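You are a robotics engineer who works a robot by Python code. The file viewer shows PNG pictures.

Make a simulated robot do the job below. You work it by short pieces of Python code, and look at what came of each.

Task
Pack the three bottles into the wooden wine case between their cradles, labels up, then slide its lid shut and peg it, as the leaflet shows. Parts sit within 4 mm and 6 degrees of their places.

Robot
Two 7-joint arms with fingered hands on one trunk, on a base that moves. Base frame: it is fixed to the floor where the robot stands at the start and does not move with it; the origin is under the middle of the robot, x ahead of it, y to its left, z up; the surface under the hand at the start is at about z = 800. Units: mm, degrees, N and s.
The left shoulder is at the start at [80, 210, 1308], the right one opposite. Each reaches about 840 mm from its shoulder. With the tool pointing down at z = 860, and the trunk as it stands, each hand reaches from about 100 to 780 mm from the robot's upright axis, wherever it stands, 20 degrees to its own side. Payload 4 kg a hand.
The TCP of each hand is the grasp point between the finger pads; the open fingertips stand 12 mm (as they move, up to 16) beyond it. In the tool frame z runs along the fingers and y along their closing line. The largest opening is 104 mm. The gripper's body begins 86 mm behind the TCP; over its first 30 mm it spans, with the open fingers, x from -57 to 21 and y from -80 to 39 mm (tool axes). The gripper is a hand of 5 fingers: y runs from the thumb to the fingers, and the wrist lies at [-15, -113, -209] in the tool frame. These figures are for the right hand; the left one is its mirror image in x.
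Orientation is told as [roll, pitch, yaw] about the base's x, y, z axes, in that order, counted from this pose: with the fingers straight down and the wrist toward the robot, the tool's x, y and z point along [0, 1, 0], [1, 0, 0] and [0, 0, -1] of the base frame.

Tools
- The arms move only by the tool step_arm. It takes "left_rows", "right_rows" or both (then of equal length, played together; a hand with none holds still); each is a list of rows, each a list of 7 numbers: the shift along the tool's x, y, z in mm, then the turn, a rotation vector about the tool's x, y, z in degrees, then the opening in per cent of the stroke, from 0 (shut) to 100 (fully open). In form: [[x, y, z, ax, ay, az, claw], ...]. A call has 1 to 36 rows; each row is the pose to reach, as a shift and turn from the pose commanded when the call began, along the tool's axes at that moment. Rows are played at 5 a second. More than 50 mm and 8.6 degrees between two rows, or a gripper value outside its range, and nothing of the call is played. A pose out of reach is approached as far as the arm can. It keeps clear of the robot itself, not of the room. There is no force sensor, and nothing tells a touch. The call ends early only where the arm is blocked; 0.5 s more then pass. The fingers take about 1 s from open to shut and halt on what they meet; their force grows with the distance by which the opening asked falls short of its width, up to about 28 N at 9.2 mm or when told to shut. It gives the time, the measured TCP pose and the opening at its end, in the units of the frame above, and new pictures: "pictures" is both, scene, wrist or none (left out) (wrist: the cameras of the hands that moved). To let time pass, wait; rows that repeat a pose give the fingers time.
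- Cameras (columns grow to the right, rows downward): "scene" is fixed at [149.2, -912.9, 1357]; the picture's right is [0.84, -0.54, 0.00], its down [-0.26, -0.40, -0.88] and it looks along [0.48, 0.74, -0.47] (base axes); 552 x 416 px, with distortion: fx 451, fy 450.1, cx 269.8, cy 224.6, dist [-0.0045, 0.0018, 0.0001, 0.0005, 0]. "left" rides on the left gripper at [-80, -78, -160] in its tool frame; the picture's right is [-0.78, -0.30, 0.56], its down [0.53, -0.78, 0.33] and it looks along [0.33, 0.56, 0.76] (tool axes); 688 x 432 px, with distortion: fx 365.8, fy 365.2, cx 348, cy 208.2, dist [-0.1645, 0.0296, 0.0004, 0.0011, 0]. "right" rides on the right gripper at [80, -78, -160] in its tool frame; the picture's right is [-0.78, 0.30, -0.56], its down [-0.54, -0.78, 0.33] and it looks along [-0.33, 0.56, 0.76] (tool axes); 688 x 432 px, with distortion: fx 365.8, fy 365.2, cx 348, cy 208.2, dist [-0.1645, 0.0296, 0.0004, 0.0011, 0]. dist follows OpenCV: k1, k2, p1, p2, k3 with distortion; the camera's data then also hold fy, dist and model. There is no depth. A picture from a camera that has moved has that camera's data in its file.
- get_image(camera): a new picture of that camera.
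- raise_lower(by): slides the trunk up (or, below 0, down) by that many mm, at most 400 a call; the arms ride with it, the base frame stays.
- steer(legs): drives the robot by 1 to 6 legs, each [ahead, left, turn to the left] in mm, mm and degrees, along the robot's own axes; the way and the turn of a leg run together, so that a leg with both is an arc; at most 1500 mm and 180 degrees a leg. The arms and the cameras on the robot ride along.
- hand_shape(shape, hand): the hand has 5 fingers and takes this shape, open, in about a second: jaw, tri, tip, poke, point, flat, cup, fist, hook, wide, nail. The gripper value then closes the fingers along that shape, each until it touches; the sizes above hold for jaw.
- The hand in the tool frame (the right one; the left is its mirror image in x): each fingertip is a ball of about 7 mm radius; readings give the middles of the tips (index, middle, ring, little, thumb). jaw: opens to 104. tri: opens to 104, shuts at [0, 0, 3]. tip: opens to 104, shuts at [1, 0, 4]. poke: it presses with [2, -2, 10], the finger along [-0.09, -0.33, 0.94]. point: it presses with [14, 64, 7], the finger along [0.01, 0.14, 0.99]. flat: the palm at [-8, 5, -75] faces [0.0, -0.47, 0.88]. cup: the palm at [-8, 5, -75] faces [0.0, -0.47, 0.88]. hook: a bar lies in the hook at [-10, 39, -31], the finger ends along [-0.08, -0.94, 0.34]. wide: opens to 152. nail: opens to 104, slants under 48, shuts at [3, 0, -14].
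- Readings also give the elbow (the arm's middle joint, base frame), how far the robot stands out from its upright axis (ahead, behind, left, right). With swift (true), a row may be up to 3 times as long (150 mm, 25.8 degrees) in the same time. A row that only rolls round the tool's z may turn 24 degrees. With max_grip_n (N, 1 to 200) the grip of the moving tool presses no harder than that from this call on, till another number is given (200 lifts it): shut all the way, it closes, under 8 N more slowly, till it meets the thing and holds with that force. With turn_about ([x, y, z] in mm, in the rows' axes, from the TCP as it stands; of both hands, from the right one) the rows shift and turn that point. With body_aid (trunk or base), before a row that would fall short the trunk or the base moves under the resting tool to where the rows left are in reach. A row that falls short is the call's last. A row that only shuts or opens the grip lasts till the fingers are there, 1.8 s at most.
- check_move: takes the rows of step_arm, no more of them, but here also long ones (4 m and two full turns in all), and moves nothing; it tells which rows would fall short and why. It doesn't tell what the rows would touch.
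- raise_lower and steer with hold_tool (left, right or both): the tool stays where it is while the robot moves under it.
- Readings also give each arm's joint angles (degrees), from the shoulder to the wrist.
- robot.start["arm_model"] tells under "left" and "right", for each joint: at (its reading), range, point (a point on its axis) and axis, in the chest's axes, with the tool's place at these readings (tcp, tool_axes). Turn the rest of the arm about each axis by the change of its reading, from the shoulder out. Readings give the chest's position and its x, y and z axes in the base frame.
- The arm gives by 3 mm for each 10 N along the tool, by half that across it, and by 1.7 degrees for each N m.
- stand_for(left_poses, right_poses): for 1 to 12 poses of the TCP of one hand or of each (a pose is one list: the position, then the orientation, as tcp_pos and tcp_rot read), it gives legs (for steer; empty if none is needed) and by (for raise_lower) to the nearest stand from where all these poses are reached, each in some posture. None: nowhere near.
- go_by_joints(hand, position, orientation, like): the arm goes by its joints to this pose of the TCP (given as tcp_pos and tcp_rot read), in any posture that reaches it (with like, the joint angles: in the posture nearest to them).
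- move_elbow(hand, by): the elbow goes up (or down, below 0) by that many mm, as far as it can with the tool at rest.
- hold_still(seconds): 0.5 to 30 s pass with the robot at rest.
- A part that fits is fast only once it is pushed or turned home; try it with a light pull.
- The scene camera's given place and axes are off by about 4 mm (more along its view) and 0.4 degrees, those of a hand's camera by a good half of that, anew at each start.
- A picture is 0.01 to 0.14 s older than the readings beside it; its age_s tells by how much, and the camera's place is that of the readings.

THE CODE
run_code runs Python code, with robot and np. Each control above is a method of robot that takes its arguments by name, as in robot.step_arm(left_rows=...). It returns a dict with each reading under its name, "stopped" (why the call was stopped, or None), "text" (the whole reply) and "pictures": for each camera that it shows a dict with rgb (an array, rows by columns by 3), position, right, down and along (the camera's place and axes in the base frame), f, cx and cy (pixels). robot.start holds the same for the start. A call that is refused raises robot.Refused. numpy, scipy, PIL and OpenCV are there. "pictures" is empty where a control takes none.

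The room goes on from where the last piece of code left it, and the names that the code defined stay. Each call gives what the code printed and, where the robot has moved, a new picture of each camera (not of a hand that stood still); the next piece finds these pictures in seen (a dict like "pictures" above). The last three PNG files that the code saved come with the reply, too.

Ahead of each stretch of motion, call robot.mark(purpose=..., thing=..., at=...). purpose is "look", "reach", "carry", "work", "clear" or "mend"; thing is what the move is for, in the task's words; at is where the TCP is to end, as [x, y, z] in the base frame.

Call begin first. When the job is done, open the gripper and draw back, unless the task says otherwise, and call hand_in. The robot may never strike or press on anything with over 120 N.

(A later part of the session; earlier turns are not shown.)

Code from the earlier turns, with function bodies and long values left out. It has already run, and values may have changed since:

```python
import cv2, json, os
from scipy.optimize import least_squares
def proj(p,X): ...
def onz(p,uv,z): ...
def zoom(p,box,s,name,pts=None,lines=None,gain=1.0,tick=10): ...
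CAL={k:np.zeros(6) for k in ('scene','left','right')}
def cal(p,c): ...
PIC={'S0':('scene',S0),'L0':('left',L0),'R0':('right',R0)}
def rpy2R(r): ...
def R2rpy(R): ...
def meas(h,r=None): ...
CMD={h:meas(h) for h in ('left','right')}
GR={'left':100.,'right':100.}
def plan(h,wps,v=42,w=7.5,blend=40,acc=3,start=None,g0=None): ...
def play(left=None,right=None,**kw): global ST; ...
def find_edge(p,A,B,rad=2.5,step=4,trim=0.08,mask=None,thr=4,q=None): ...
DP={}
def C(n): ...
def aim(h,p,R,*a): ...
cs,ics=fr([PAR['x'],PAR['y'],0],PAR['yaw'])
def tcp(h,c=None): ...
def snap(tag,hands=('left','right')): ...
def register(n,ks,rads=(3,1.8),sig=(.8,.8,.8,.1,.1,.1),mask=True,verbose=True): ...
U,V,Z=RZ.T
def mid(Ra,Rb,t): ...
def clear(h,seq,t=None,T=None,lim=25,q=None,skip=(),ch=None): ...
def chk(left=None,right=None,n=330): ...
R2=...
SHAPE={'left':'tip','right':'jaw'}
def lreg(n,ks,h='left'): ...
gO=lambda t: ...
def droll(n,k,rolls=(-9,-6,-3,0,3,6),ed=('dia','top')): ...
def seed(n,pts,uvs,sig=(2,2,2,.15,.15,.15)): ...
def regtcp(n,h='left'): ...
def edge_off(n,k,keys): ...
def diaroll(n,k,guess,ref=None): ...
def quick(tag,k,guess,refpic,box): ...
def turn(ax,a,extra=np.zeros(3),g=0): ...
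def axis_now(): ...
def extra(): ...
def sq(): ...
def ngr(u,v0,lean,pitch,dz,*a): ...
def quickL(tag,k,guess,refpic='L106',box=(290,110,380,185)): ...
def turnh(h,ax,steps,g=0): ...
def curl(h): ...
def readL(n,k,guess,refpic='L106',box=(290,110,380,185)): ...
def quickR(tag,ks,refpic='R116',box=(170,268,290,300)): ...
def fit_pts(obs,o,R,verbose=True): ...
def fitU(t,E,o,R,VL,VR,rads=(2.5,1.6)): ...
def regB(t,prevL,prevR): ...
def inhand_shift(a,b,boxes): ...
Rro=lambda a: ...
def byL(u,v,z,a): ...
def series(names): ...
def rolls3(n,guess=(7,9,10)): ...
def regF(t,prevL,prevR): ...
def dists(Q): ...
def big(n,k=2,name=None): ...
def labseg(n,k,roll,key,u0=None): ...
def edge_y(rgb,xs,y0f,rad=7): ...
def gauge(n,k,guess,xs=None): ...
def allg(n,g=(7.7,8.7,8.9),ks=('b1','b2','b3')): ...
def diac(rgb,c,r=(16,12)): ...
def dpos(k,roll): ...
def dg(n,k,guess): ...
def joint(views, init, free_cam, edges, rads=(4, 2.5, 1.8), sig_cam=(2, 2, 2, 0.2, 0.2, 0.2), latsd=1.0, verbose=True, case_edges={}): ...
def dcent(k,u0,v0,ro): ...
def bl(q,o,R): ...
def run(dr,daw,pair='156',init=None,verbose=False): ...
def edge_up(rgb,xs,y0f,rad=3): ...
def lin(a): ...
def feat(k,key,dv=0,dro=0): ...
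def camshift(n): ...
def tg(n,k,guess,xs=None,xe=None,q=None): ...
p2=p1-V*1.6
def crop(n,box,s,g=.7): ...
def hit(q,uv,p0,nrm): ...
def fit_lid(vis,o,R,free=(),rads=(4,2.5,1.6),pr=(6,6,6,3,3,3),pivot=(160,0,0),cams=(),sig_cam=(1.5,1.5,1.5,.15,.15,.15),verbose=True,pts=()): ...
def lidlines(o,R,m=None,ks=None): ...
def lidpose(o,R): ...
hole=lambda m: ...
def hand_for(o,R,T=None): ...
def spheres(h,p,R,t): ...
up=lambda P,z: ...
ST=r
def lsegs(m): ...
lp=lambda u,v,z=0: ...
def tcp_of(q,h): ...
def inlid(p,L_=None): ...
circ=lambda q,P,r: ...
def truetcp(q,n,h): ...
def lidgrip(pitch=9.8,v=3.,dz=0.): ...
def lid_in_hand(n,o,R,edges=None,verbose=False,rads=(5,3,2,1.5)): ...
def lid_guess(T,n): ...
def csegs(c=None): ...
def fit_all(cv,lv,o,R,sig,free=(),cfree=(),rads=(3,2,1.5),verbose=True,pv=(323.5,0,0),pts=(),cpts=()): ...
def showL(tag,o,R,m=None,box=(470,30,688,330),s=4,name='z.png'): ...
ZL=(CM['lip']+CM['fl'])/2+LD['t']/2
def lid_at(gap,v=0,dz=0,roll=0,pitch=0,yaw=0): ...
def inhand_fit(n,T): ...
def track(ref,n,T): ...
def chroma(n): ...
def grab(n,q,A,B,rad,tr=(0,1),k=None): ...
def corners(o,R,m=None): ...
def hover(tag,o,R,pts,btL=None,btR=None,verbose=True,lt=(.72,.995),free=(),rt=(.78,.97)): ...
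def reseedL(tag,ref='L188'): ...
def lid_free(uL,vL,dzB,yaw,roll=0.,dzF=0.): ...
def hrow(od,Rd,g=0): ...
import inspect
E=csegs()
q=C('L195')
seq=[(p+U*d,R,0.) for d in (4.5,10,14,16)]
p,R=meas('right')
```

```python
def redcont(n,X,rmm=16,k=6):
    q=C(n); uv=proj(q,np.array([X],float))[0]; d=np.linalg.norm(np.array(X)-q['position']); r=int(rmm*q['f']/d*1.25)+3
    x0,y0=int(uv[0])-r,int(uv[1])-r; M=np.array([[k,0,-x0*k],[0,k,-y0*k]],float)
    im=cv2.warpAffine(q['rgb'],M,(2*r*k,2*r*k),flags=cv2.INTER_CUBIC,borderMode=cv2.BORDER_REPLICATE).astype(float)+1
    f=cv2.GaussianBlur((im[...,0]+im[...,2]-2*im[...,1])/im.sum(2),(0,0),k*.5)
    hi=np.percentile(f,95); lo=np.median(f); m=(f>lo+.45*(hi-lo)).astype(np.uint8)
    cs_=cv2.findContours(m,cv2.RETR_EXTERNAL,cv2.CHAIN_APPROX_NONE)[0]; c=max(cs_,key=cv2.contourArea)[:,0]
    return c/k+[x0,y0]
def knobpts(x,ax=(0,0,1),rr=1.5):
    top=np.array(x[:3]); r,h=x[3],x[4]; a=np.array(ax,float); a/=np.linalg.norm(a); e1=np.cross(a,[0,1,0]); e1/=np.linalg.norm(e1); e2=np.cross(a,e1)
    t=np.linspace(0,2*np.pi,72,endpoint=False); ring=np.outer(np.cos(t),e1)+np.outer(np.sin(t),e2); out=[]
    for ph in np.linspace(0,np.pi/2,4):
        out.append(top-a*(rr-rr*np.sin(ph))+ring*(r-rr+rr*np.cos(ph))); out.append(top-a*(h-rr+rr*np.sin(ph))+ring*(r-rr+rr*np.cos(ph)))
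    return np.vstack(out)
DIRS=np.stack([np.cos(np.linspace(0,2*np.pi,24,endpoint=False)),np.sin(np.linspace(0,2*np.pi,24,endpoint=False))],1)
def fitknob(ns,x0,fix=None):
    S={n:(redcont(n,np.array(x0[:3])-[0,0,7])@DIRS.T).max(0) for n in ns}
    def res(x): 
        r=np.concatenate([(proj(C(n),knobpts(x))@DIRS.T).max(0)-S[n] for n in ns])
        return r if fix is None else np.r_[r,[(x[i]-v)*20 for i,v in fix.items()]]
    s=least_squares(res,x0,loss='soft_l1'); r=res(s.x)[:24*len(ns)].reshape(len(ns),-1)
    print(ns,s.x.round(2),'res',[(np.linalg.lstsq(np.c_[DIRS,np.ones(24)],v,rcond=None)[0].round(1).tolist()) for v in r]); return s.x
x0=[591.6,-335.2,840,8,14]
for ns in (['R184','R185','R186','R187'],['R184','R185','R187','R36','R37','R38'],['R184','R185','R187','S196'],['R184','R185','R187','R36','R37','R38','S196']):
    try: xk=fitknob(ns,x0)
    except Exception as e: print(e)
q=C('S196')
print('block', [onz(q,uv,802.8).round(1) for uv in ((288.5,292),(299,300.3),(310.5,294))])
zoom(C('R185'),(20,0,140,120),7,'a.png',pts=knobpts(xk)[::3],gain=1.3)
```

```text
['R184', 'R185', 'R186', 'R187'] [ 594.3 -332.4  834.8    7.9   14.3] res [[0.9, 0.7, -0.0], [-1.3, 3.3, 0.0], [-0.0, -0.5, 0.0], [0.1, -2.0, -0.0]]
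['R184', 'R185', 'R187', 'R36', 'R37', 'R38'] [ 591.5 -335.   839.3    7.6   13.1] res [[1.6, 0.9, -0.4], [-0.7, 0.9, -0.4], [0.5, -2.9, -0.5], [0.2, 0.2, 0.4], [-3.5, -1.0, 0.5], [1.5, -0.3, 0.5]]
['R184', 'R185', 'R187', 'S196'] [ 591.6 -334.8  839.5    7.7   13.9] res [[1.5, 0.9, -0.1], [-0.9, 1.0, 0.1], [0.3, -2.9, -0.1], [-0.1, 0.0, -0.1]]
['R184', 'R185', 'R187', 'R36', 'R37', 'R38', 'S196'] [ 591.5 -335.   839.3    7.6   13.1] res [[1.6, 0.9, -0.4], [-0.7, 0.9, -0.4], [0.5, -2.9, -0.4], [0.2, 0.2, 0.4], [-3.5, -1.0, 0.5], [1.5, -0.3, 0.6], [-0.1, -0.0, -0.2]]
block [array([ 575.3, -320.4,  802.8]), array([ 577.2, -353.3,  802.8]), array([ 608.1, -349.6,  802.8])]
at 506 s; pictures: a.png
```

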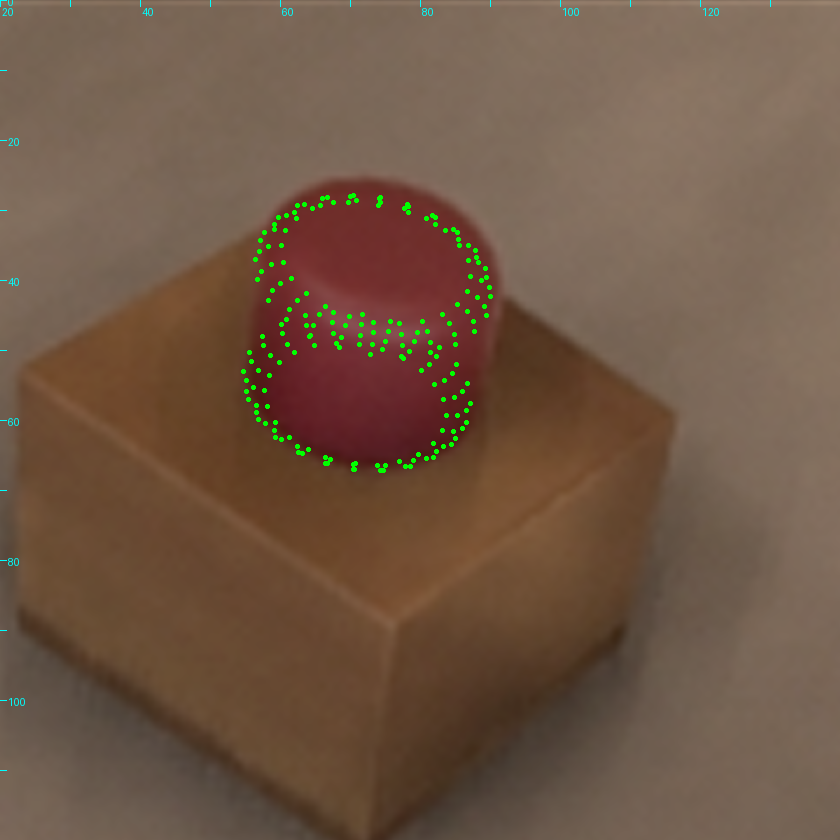

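```python
PEG=np.array([591.6,-334.8,839.5]); Rp=rpy2R([0,0,7.5])
p,R=CMD['right']
rel_rows=[(p+Z*1,R,36.),(p+Z*2.5,R,38.),(p+Z*7,R,38.),(p+Z*17,R,39.)]
hov=aim('right',PEG+[0,0,38],Rp)
way=plan('right',[(p+Z*50+V*-25,mid(R,Rp,.3),45,30),(cs(38,-175,958),mid(R,Rp,.9),80,42),(hov[0],hov[1],100,36)],start=(rel_rows[-1][0],R),g0=39.,blend=40,acc=1)
seq=rel_rows+way
for s in seq: print(ics(s[0]).round(0),np.round(R2rpy(s[1]),1),round(s[2]))
chk(right=seq+[(hov[0]-Z*40,Rp,30.),(cs(8,-170,960),Rp,10.),(cs(8,0,950),Rp,10.),(cs(8,0,915),Rp,10.)])
clear('right',seq[4:],q=np.array(ST['right_joint angles'],float))
```

```text
[ 37.   3. 914.] [ 1.6 -9.7  8.7] 36
[ 37.   3. 916.] [ 1.6 -9.7  8.7] 38
[ 37.   3. 920.] [ 1.6 -9.7  8.7] 38
[ 37.   3. 930.] [ 1.6 -9.7  8.7] 39
[ 37.  -1. 936.] [ 1.5 -9.2  8.6] 40
[ 37. -16. 952.] [ 1.2 -7.7  8.5] 44
[ 37. -48. 961.] [ 1.  -5.9  8.2] 51
[ 38. -88. 961.] [ 0.7 -4.3  8.1] 60
[  38. -129.  960.] [ 0.5 -2.7  7.9] 69
[  38. -166.  953.] [ 0.2 -1.4  7.7] 78
[  39. -194.  934.] [ 0.1 -0.7  7.6] 86
[  39. -217.  906.] [ 0.1 -0.3  7.5] 93
[  40. -234.  885.] [ 0.  -0.1  7.5] 98
[  40. -239.  878.] [0.  0.  7.5] 100
18 rows: every row is in reach right 
10 rows; closest: {('hand', 'wallF'): (22.5, 0)}
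at 506 s; pictures: scene
```

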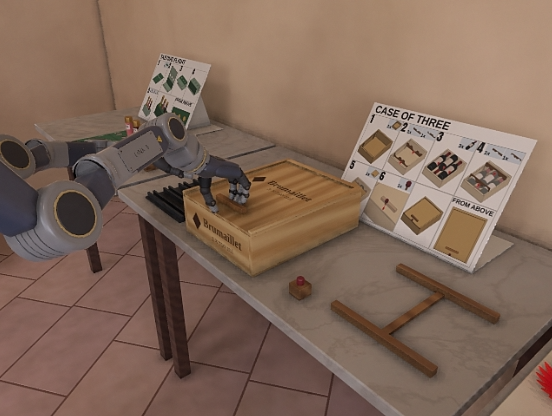

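```python
robot.mark(purpose='reach',thing='peg',at=[float(x) for x in hov[0]])
play(right=seq)
ST=robot.hand_shape(shape='tri',hand='right'); SHAPE['right']='tri'; GR['right']=100.
print(ST['right_fingertips'],ST['right_width'],ST['time'])
snap('197')
try: print(reseedL('197'))
except Exception as e: print('err',e)
zoom(C('L197'),(470,30,688,330),4,'a.png',gain=1.2)
big('R197',2,'b.png')
```

```text
t 509.5 stopped None
right [ 593.3 -335.2  876.2] [-0.2 -0.1  7.8] w 103.7 err [-0.5  0.1 -1.9] [-0.18, -0.13, 0.3] q [ 13.9  44.2 -31.4  47.5  20.5 -50.2   0.9] elb [182.8, -413.6, 1081.7]
[[7.8, 56.8, 3.9], [-8.9, 59.6, 5.0], [-25.5, -8.2, -51.0], [-36.3, -9.6, -55.5], [-0.3, -60.4, 1.6]] 103.0 510.4
([-3.200000047683716, 2.890000104904175], [-0.23000000417232513, 0.07000000029802322])
at 510 s; pictures: scene, right, a.png, b.png
```

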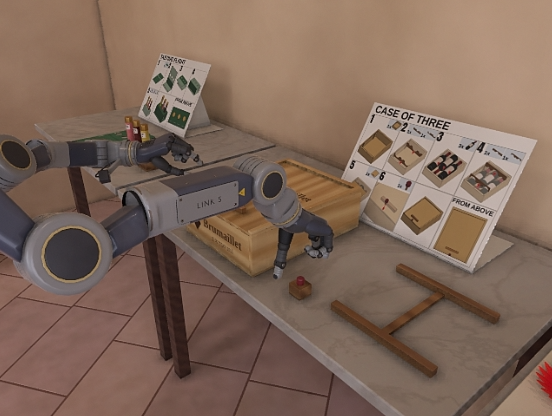

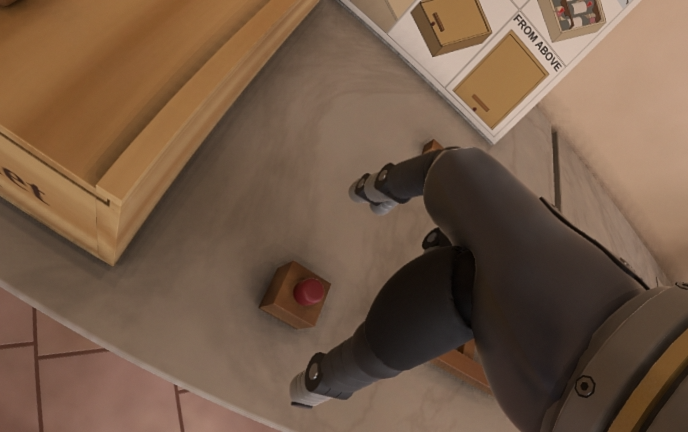

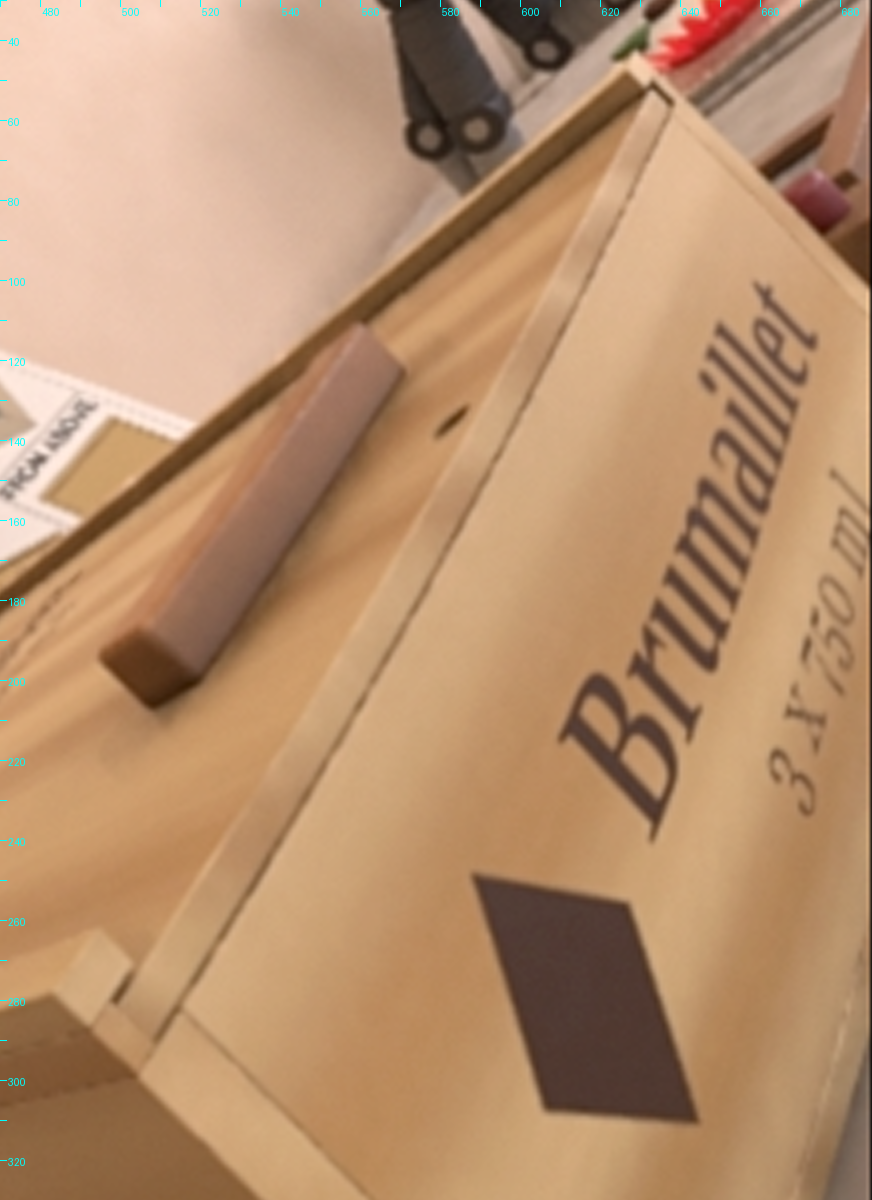

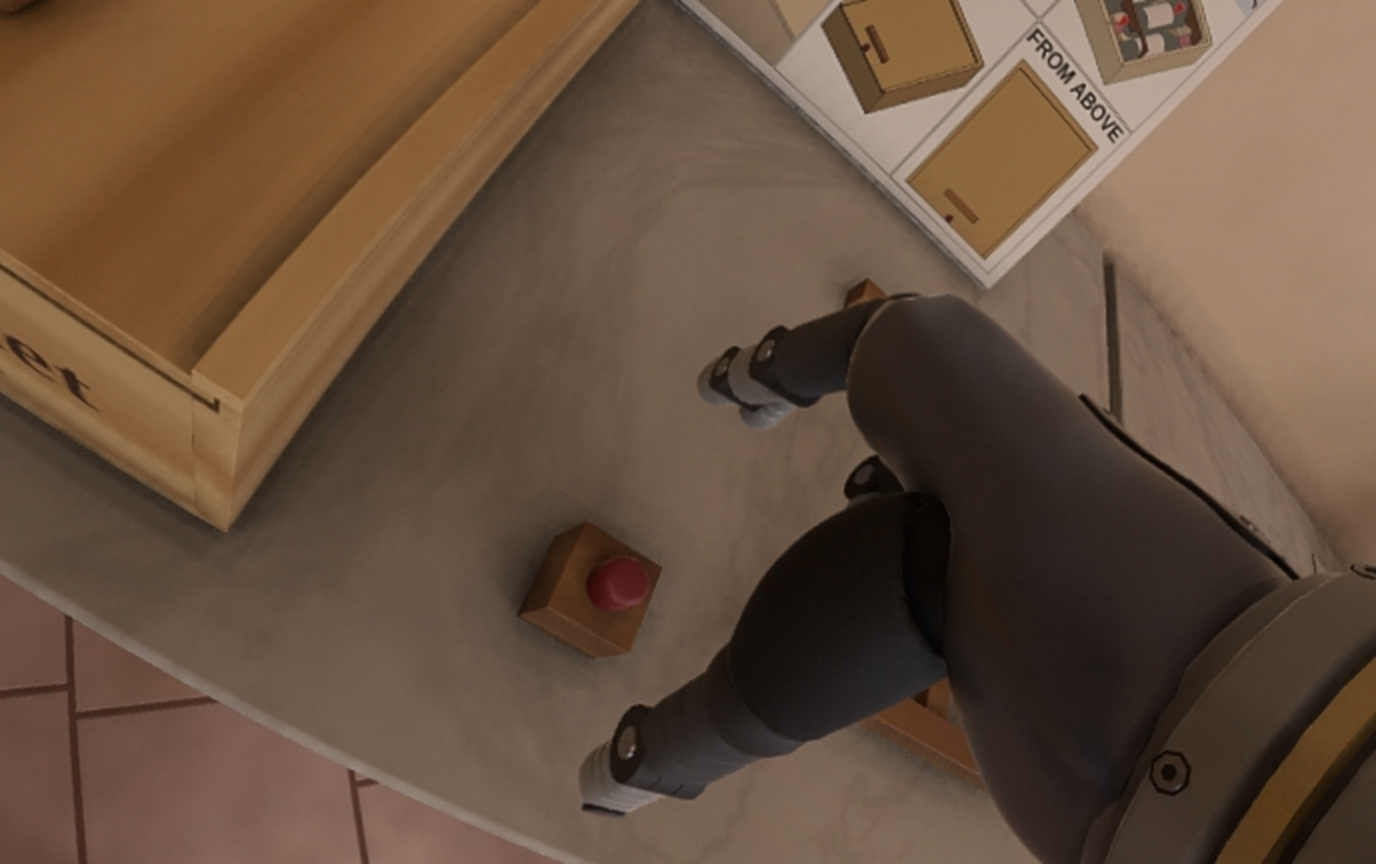

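```python
print('unregistered'); xk=fitknob(['R197'],[591.6,-334.8,839.5,7.8,14],fix={2:839.5})
pt,Rt=tcp('right',PIC['R197'][1]); print('tcp',pt,R2rpy(Rt),'meas',meas('right')[0],'cmd',CMD['right'][0]); print('knob in tool',Rt.T@(xk[:3]-pt))
print(register('R197',['oR','iR','vFR','bF','bR','lfR','viR'],rads=(4,2.5,1.8),sig=(2,2,2,.2,.2,.2),mask=False)); print(DP['R197'])
E=csegs()
zoom(C('R197'),(0,100,360,340),3,'a.png',lines=[np.linspace(*E[k],30) for k in ('oR','iR','vFR','bF','bR','lfR','viR','fo')],gain=1.3)
xk=fitknob(['R197','R184','R185','R187','S196'],[591.6,-334.8,839.5,7.8,14])
xk=fitknob(['R197'],[591.6,-334.8,839.5,7.8,14],fix={2:839.5})
p2,R2=truetcp(C('R197'),'R197','right'); print('true tcp',p2,R2rpy(R2),'knob in tool',R2.T@(xk[:3]-p2))
zoom(C('R197'),(255,250,345,340),10,'b.png',pts=knobpts(xk)[::5],gain=1.3)
print('L: knob',proj(C('L197'),xk[None,:3]))
```

```text
unregistered
['R197'] [ 590.9 -336.3  839.5    7.6   14.6] res [[0.0, 0.0, 0.0]]
tcp [ 592.4 -336.7  874.8] [-0.4 -0.   7.8] meas [ 593.4 -335.3  875.7] cmd [ 593.8 -335.3  878.1]
knob in tool [ 0.8 -1.4 35.3]
Traceback (most recent call last):
  File "code383", line 3, in <module>
    print(register('R197',['oR','iR','vFR','bF','bR','lfR','viR'],rads=(4,2.5,1.8),sig=(2,2,2,.2,.2,.2),mask=False)); print(DP['R197'])
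          ~~~~~~~~^^^^^^^^^^^^^^^^^^^^^^^^^^^^^^^^^^^^^^^^^^^^^^^^^^^^^^^^^^^^^^^^^^^^^^^^^^^^^^^^^^^^^^^^^^^^^^^^^
  File "code31", line 7, in register
    k,tr=(k,(0,1)) if isinstance(k,str) else (k[0],k[1:]); A,B=D[k]; A,B=A+tr[0]*(B-A),A+tr[1]*(B-A)
                                                               ~^^^
KeyError: 'lfR'
at 510 s; pictures: none, as the robot has not moved
```

```python
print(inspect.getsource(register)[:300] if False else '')
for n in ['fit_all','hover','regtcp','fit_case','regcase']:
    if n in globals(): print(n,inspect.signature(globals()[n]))
def regcam(n,ks,rads=(4,2.5,1.6),sig=(2,2,2,.2,.2,.2),extra={}):
    E=dict(csegs()); E.update(extra); base=np.array(DP.get(n,np.zeros(6)),float).copy(); x=np.zeros(6)
    Q=lambda x: cal(PIC[n][1],CAL[PIC[n][0]]+base+x)
    for rad in rads:
        ob=[]
        for k in ks:
            k,tr=(k,(0,1)) if isinstance(k,str) else (k[0],k[1:]); A,B=np.array(E[k][0]),np.array(E[k][1]); A,B=A+tr[0]*(B-A),A+tr[1]*(B-A)
            f=find_edge(PIC[n][1],A,B,rad=rad,q=Q(x),trim=.2 if np.linalg.norm(B-A)<30 else .03)
            if f: ob.append((k,A+np.outer([y[0] for y in f],B-A),np.array([y[1] for y in f]),np.array([y[2] for y in f])))
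        ers=lambda x:[((proj(Q(x),P)-uv)*nr).sum(1) for k,P,uv,nr in ob]
        s=least_squares(lambda x:np.concatenate([e/(.35*np.sqrt(max(1,len(e)/3))) for e in ers(x)]+[x/np.array(sig)]),x,loss='soft_l1',f_scale=1.5); x=s.x
    DP[n]=base+x; print(n,DP[n].round(2),[(o[0],len(e),round(float(e.mean()),1)) for o,e in zip(ob,ers(x))])
regcam('R197',['oR','iR','vFR','bF','bR','lfR','viR'])
E=csegs()
zoom(C('R197'),(0,100,360,340),3,'a.png',lines=[np.linspace(*E[k],30) for k in ('oR','iR','vFR','bF','bR','lfR','viR','fo')],gain=1.3)
xk=fitknob(['R197','R184','R185','R187','S196'],[591.6,-334.8,839.5,7.8,14])
xk=fitknob(['R197'],[591.6,-334.8,839.5,7.8,14],fix={2:839.5})
p2,R2=truetcp(C('R197'),'R197','right'); print('true tcp',p2,R2rpy(R2),'knob in tool',R2.T@(xk[:3]-p2))
zoom(C('R197'),(255,250,345,340),10,'b.png',pts=knobpts(xk)[::5],gain=1.3)
print('L: knob',proj(C('L197'),xk[None,:3]))
```

```text
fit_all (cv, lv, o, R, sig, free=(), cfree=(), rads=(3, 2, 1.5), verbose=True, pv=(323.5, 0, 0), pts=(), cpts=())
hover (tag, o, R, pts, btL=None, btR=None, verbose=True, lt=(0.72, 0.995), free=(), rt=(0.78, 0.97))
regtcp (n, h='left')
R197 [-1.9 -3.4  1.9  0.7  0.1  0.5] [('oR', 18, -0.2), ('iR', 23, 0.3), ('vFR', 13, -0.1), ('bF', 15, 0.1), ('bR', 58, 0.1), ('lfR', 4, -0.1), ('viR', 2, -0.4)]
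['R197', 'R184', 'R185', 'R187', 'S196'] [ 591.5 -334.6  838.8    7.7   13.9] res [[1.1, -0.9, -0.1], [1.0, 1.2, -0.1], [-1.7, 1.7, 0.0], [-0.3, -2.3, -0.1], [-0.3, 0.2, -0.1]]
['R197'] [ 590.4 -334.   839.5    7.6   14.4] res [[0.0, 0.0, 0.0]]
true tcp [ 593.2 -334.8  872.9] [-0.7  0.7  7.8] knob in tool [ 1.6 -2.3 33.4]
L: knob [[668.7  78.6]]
at 510 s; pictures: a.png, b.png
```

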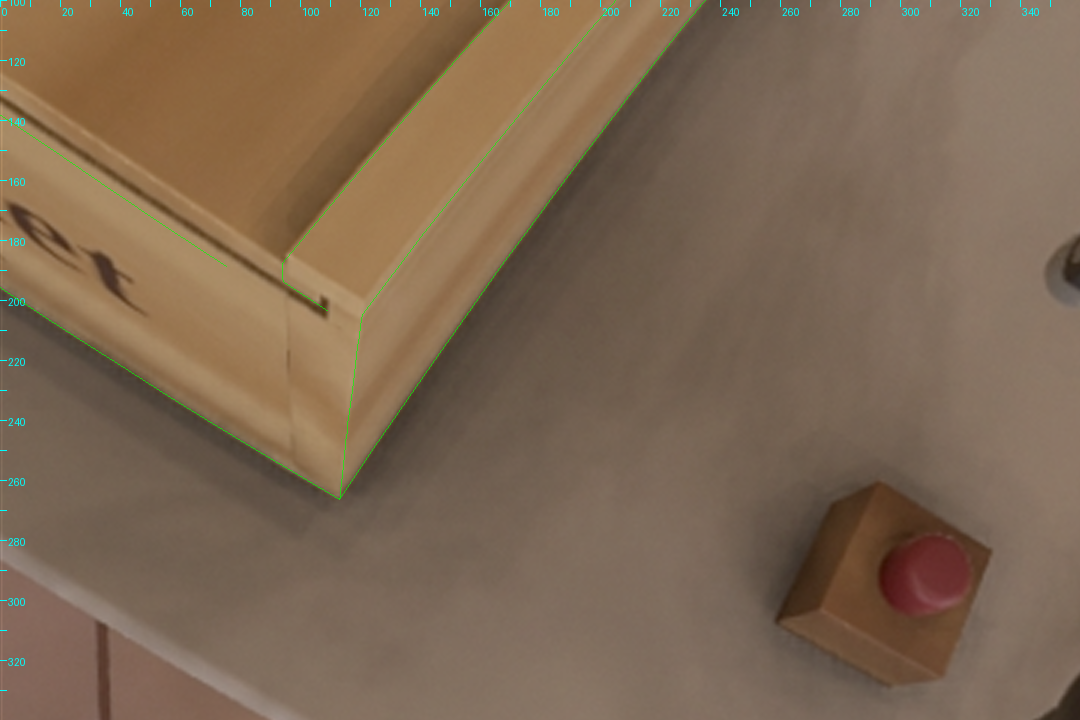

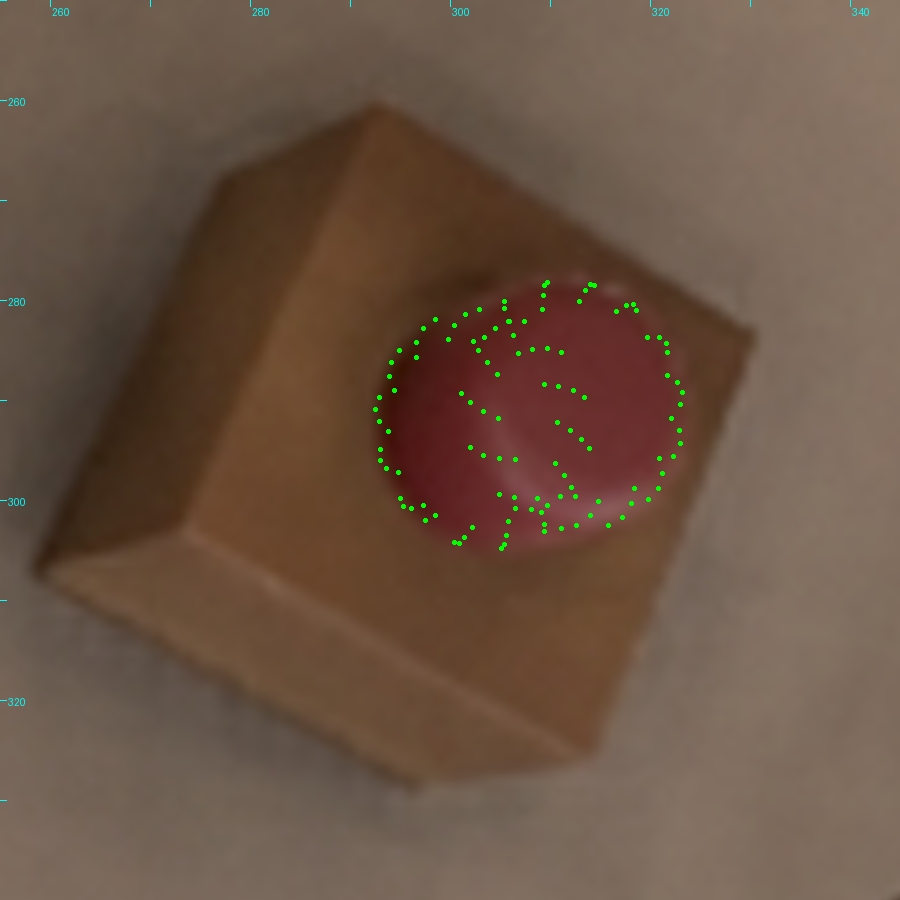

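```python
p,R=CMD['right']; d=R@np.array([1.6,-2.6,35.6])
seq=[(p+d*f,R,g) for f,g in ((.16,82),(.42,63),(.7,46),(.92,34),(1,30))]
robot.mark(purpose='reach',thing='peg',at=[float(x) for x in seq[-1][0]])
play(right=seq); snap('198')
print(ST['right_fingertips'],ST['right_width'])
def tipsball(n,h='right',tips=None,q=None):
    q=q or C(n); pt,Rt=truetcp(q,n,h); out=[]
    for t in (tips or ST[h+'_fingertips']):
        c=pt+Rt@np.array(t); a=c-q['position']; a/=np.linalg.norm(a); e1=np.cross(a,[0,0,1]); e1/=np.linalg.norm(e1); e2=np.cross(a,e1); th=np.linspace(0,2*np.pi,30)
        out.append(c+7*(np.outer(np.cos(th),e1)+np.outer(np.sin(th),e2)))
    return out
zoom(C('R198'),(290,220,440,370),7,'a.png',lines=tipsball('R198'),gain=1.4)
snap('198',('scene',)); zoom(C('S198'),(270,250,330,310),14,'b.png',gain=1.3)
zoom(C('L198'),(628,40,688,110),12,'c.png',gain=1.3)
```

```text
t 512.6 stopped None
right [ 590.9 -334.7  842.5] [-0.3 -0.1  7.8] w 30.5 err [-0.1 -0.7 -0. ] [-0.28, -0.14, 0.3] q [ 12.6  43.3 -31.2  42.3  20.7 -44.4  -0.1] elb [178.2, -410.6, 1077.6]
[[8.4, 22.2, 4.3], [-9.2, 23.2, 3.6], [-24.8, -6.7, -55.2], [-36.1, -8.3, -62.2], [0.3, -23.9, 2.6]] 30.5
at 513 s; pictures: scene, right, a.png, b.png, c.png
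```

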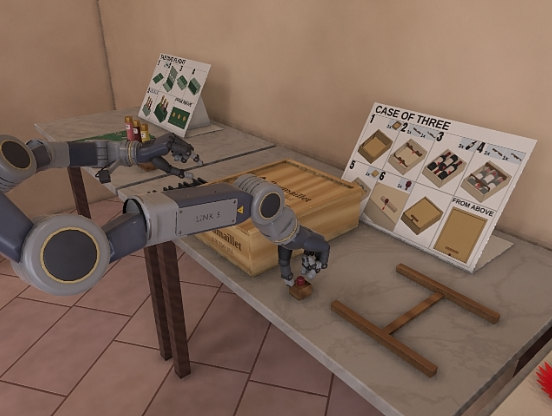

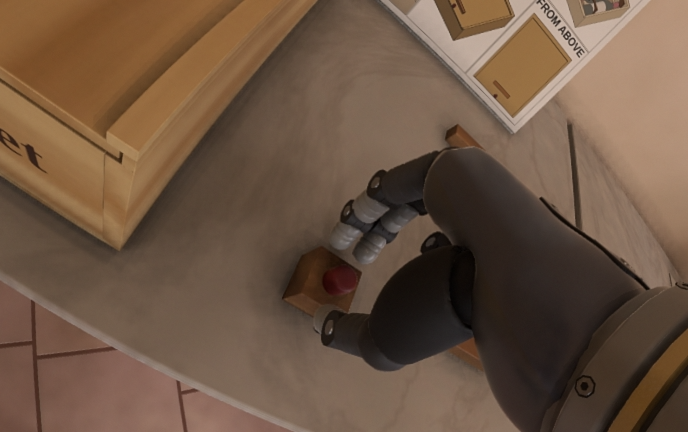

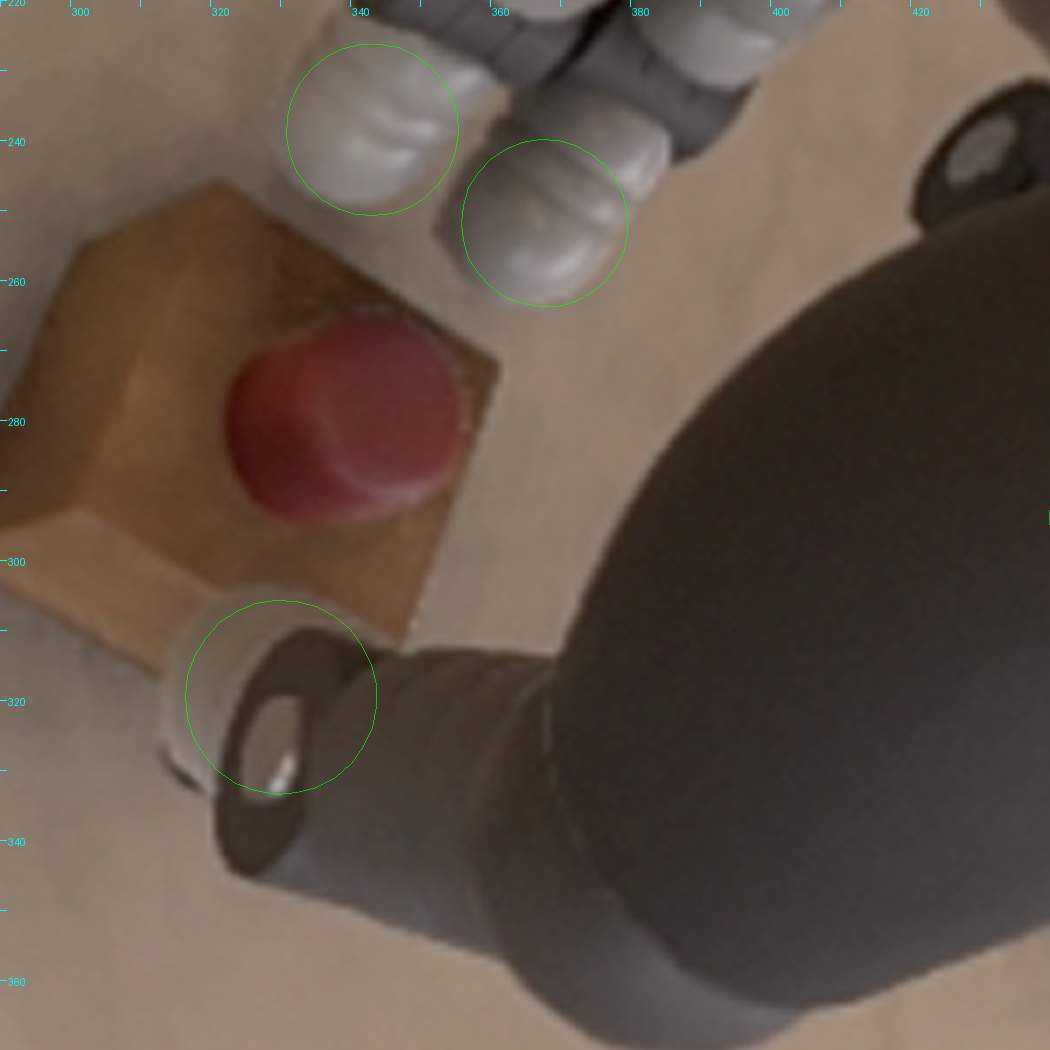

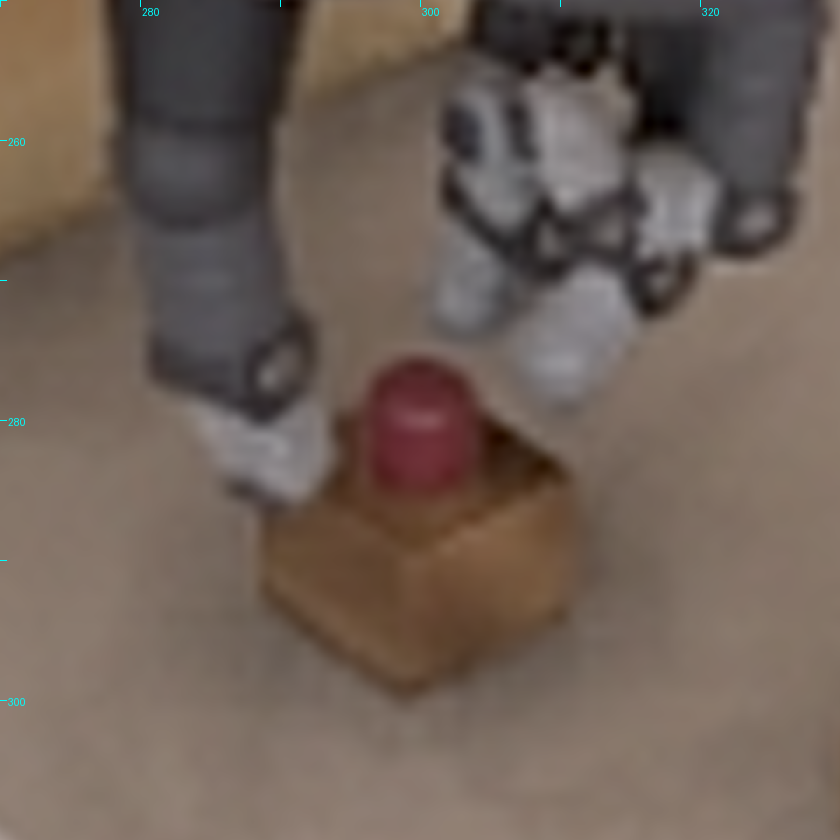

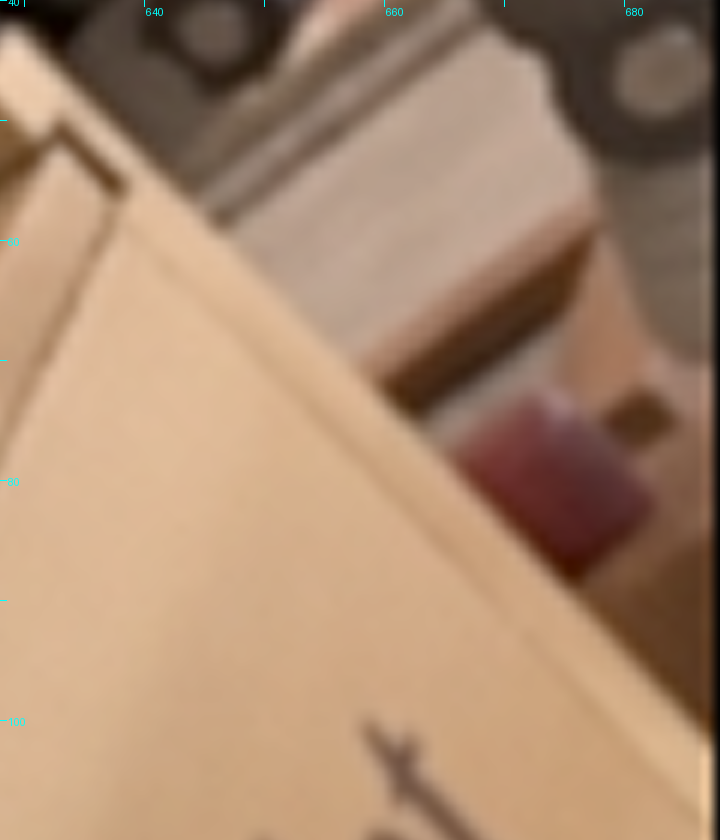

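```python
DP['R198']=DP['R197'].copy(); regcam('R198',['oR','iR','vFR','bF','bR','lfR','viR'],rads=(3,2,1.5),sig=(1.5,1.5,1.5,.1,.1,.1))
xk=fitknob(['R198','R197','S198'],[591.6,-334.8,839.5,7.8,14])
xk=fitknob(['R198'],[591.6,-334.8,839.,7.8,14],fix={2:839.})
p2,R2=truetcp(C('R198'),'R198','right'); print('true tcp',p2,R2rpy(R2),'knob in tool',R2.T@(xk[:3]-p2))
pt,Rt=tcp('right',PIC['R198'][1]); print(pt)
tb=[p2+R2@np.array(t) for t in ST['right_fingertips']]; print(np.round(tb,1))
zoom(C('S198'),(270,250,330,310),14,'b.png',gain=1.3,pts=np.array([tb[0],tb[1],tb[4],xk[:3]]),lines=[tb[i]+7*(np.outer(np.cos(np.linspace(0,6.3,30)),C('S198')['right'])+np.outer(np.sin(np.linspace(0,6.3,30)),C('S198')['down'])) for i in (0,1,4)])
```

```text
R198 [-1.  -4.7 -0.4  1.2 -0.1  0.5] [('oR', 13, -0.1), ('vFR', 4, -0.4), ('bF', 15, 0.1), ('bR', 30, 0.4), ('lfR', 4, -0.1), ('viR', 1, 0.3)]
['R198', 'R197', 'S198'] [ 591.  -334.6  839.1    7.7   14.3] res [[-0.6, 0.1, -0.0], [0.9, -0.2, 0.1], [-1.0, 0.2, -0.3]]
['R198'] [ 591.4 -334.9  839.     7.7   14.4] res [[0.0, 0.0, 0.0]]
true tcp [ 588.9 -333.3  844.4] [-1.   0.9  7.5] knob in tool [-1.8  2.3  5.4]
[ 589.4 -334.4  843.5]
[[ 609.7 -322.2  839.6]
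 [ 613.1 -339.5  840.6]
 [ 586.2 -357.7  900.1]
 [ 586.2 -369.   907.3]
 [ 565.1 -336.2  842.1]]
at 513 s; pictures: b.png
```

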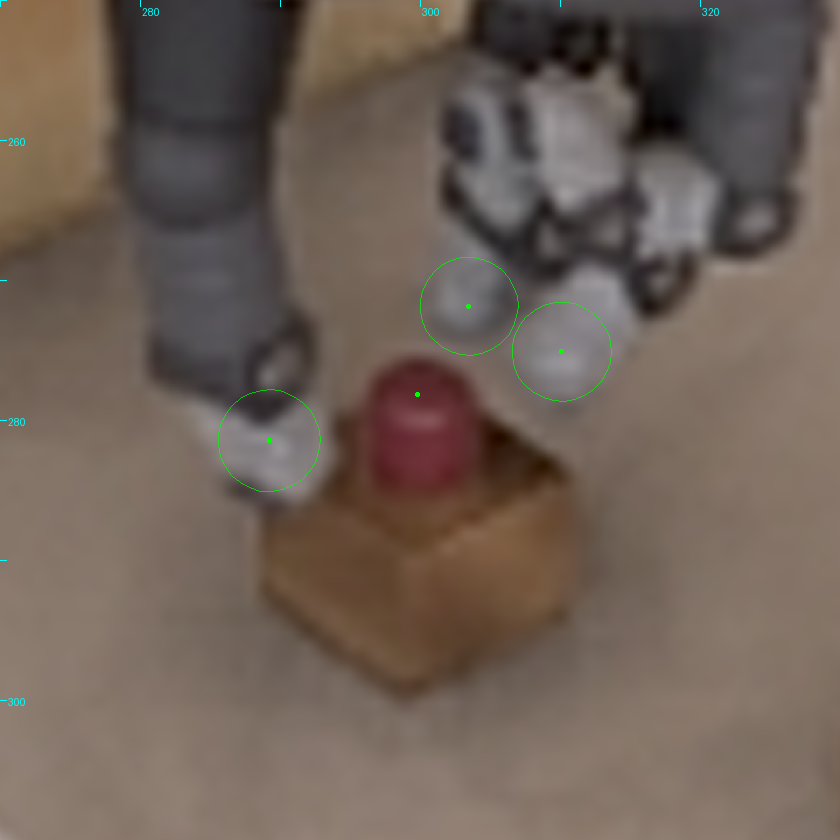

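```python
p,R=CMD['right']; d=R@np.array([-0.7,0.7,5.9])
seq=[(p+d*.7,R,26.),(p+d,R,21.),(p+d,R,0.)]
robot.mark(purpose='reach',thing='peg',at=[float(x) for x in seq[-1][0]])
play(right=seq,max_grip_n=16); snap('199',('left','right','scene'))
print(ST['right_fingertips'],ST['right_width'])
zoom(C('R199'),(290,220,410,340),8,'a.png',gain=1.5)
zoom(C('S199'),(270,250,330,310),14,'b.png',gain=1.3)
zoom(C('L199'),(628,40,688,110),12,'c.png',gain=1.3)
```

```text
t 514.3 stopped None
right [ 592.  -334.5  835.9] [-0.3 -0.1  7.6] w 23.0 err [ 0.2  0.1 -0.7] [-0.28, -0.14, 0.1] q [ 12.1  43.5 -31.   40.5  20.9 -43.1  -0.1] elb [181.6, -407.8, 1077.8]
[[9.0, 17.8, 3.2], [-8.5, 19.5, 3.8], [-24.8, -7.4, -62.4], [-35.4, -6.6, -68.2], [0.7, -13.8, 2.2]] 23.0
at 514 s; pictures: scene, right, a.png, b.png, c.png
```

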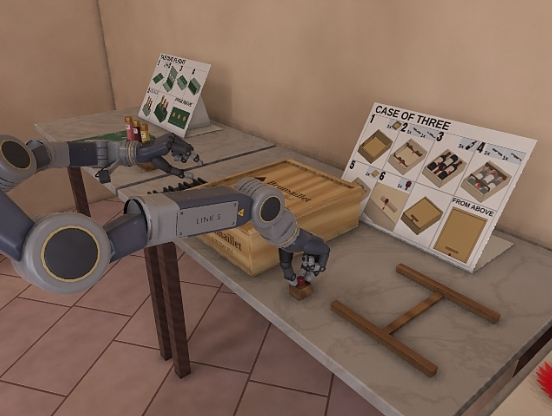

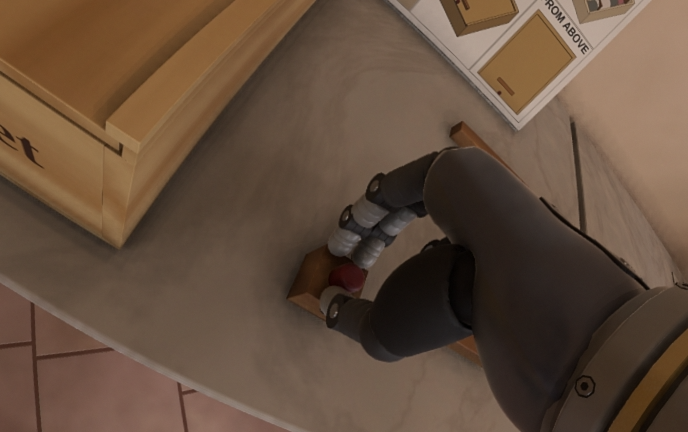

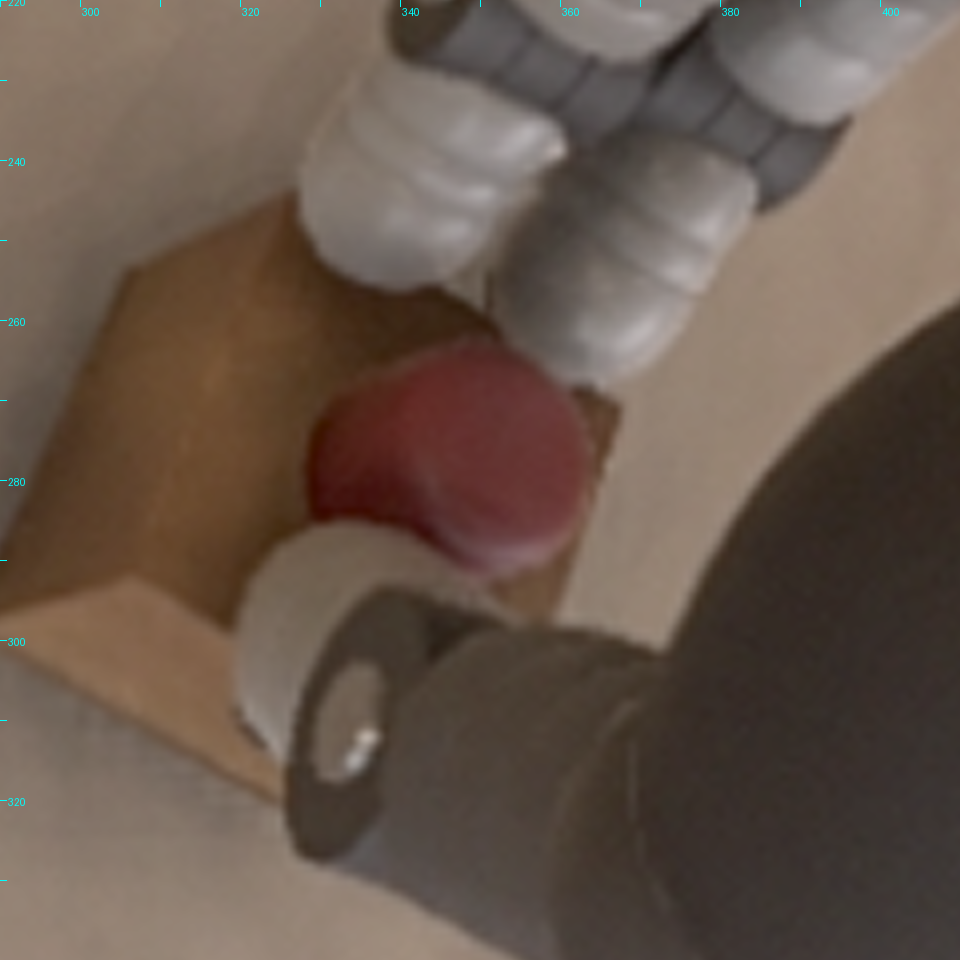

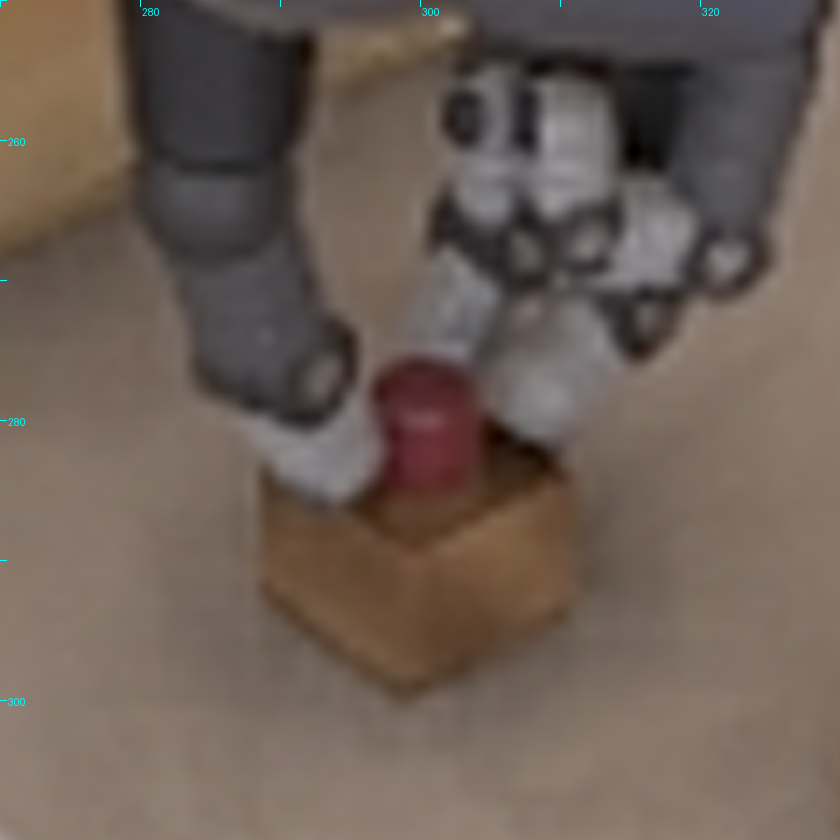

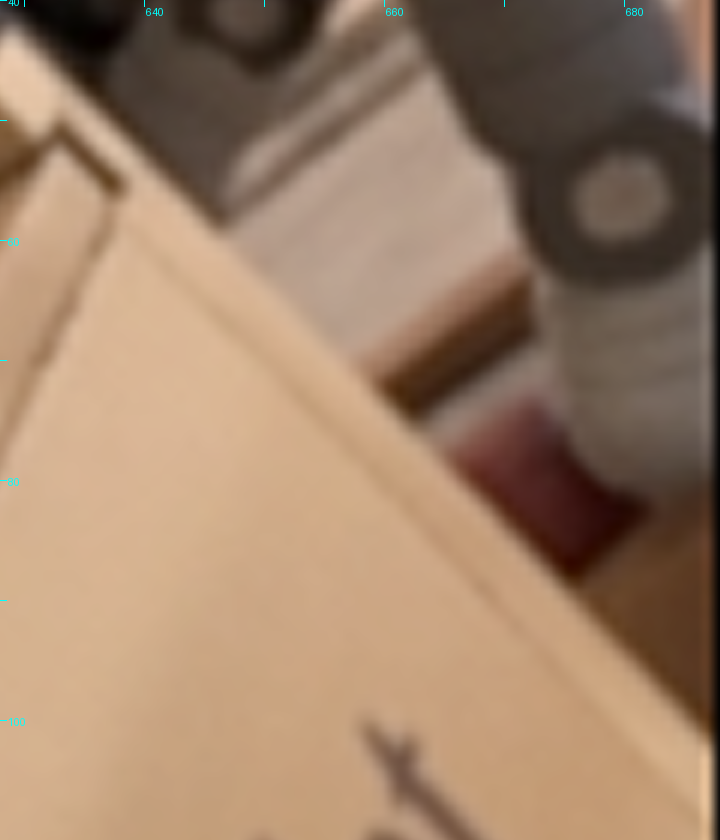

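```python
p,R=CMD['right']
seq=[(p+Z*1.6,R,0.),(p+Z*2.2,R,0.),(p+Z*2.2,R,0.)]
robot.mark(purpose='reach',thing='peg',at=[float(x) for x in seq[-1][0]])
play(right=seq); snap('200',('left','right','scene'))
print(ST['right_fingertips'],ST['right_width'])
zoom(C('R200'),(290,220,410,340),8,'a.png',gain=1.5)
zoom(C('S200'),(270,250,330,310),14,'b.png',gain=1.3)
zoom(C('L200'),(628,40,688,110),12,'c.png',gain=1.3)
```

```text
t 515.4 stopped None
right [ 591.1 -334.5  838.7] [-0.3 -0.1  7.6] w 15.7 err [-0.7  0.1 -0.1] [-0.28, -0.14, 0.1] q [ 12.3  43.4 -31.   41.1  20.8 -43.6  -0.1] elb [181.8, -410.1, 1077.3]
[[8.5, 9.8, 1.6], [-8.7, 15.5, 3.2], [-25.0, -5.6, -66.2], [-37.2, -4.6, -70.8], [1.9, -8.5, 1.0]] 15.7
at 515 s; pictures: scene, right, a.png, b.png, c.png
```

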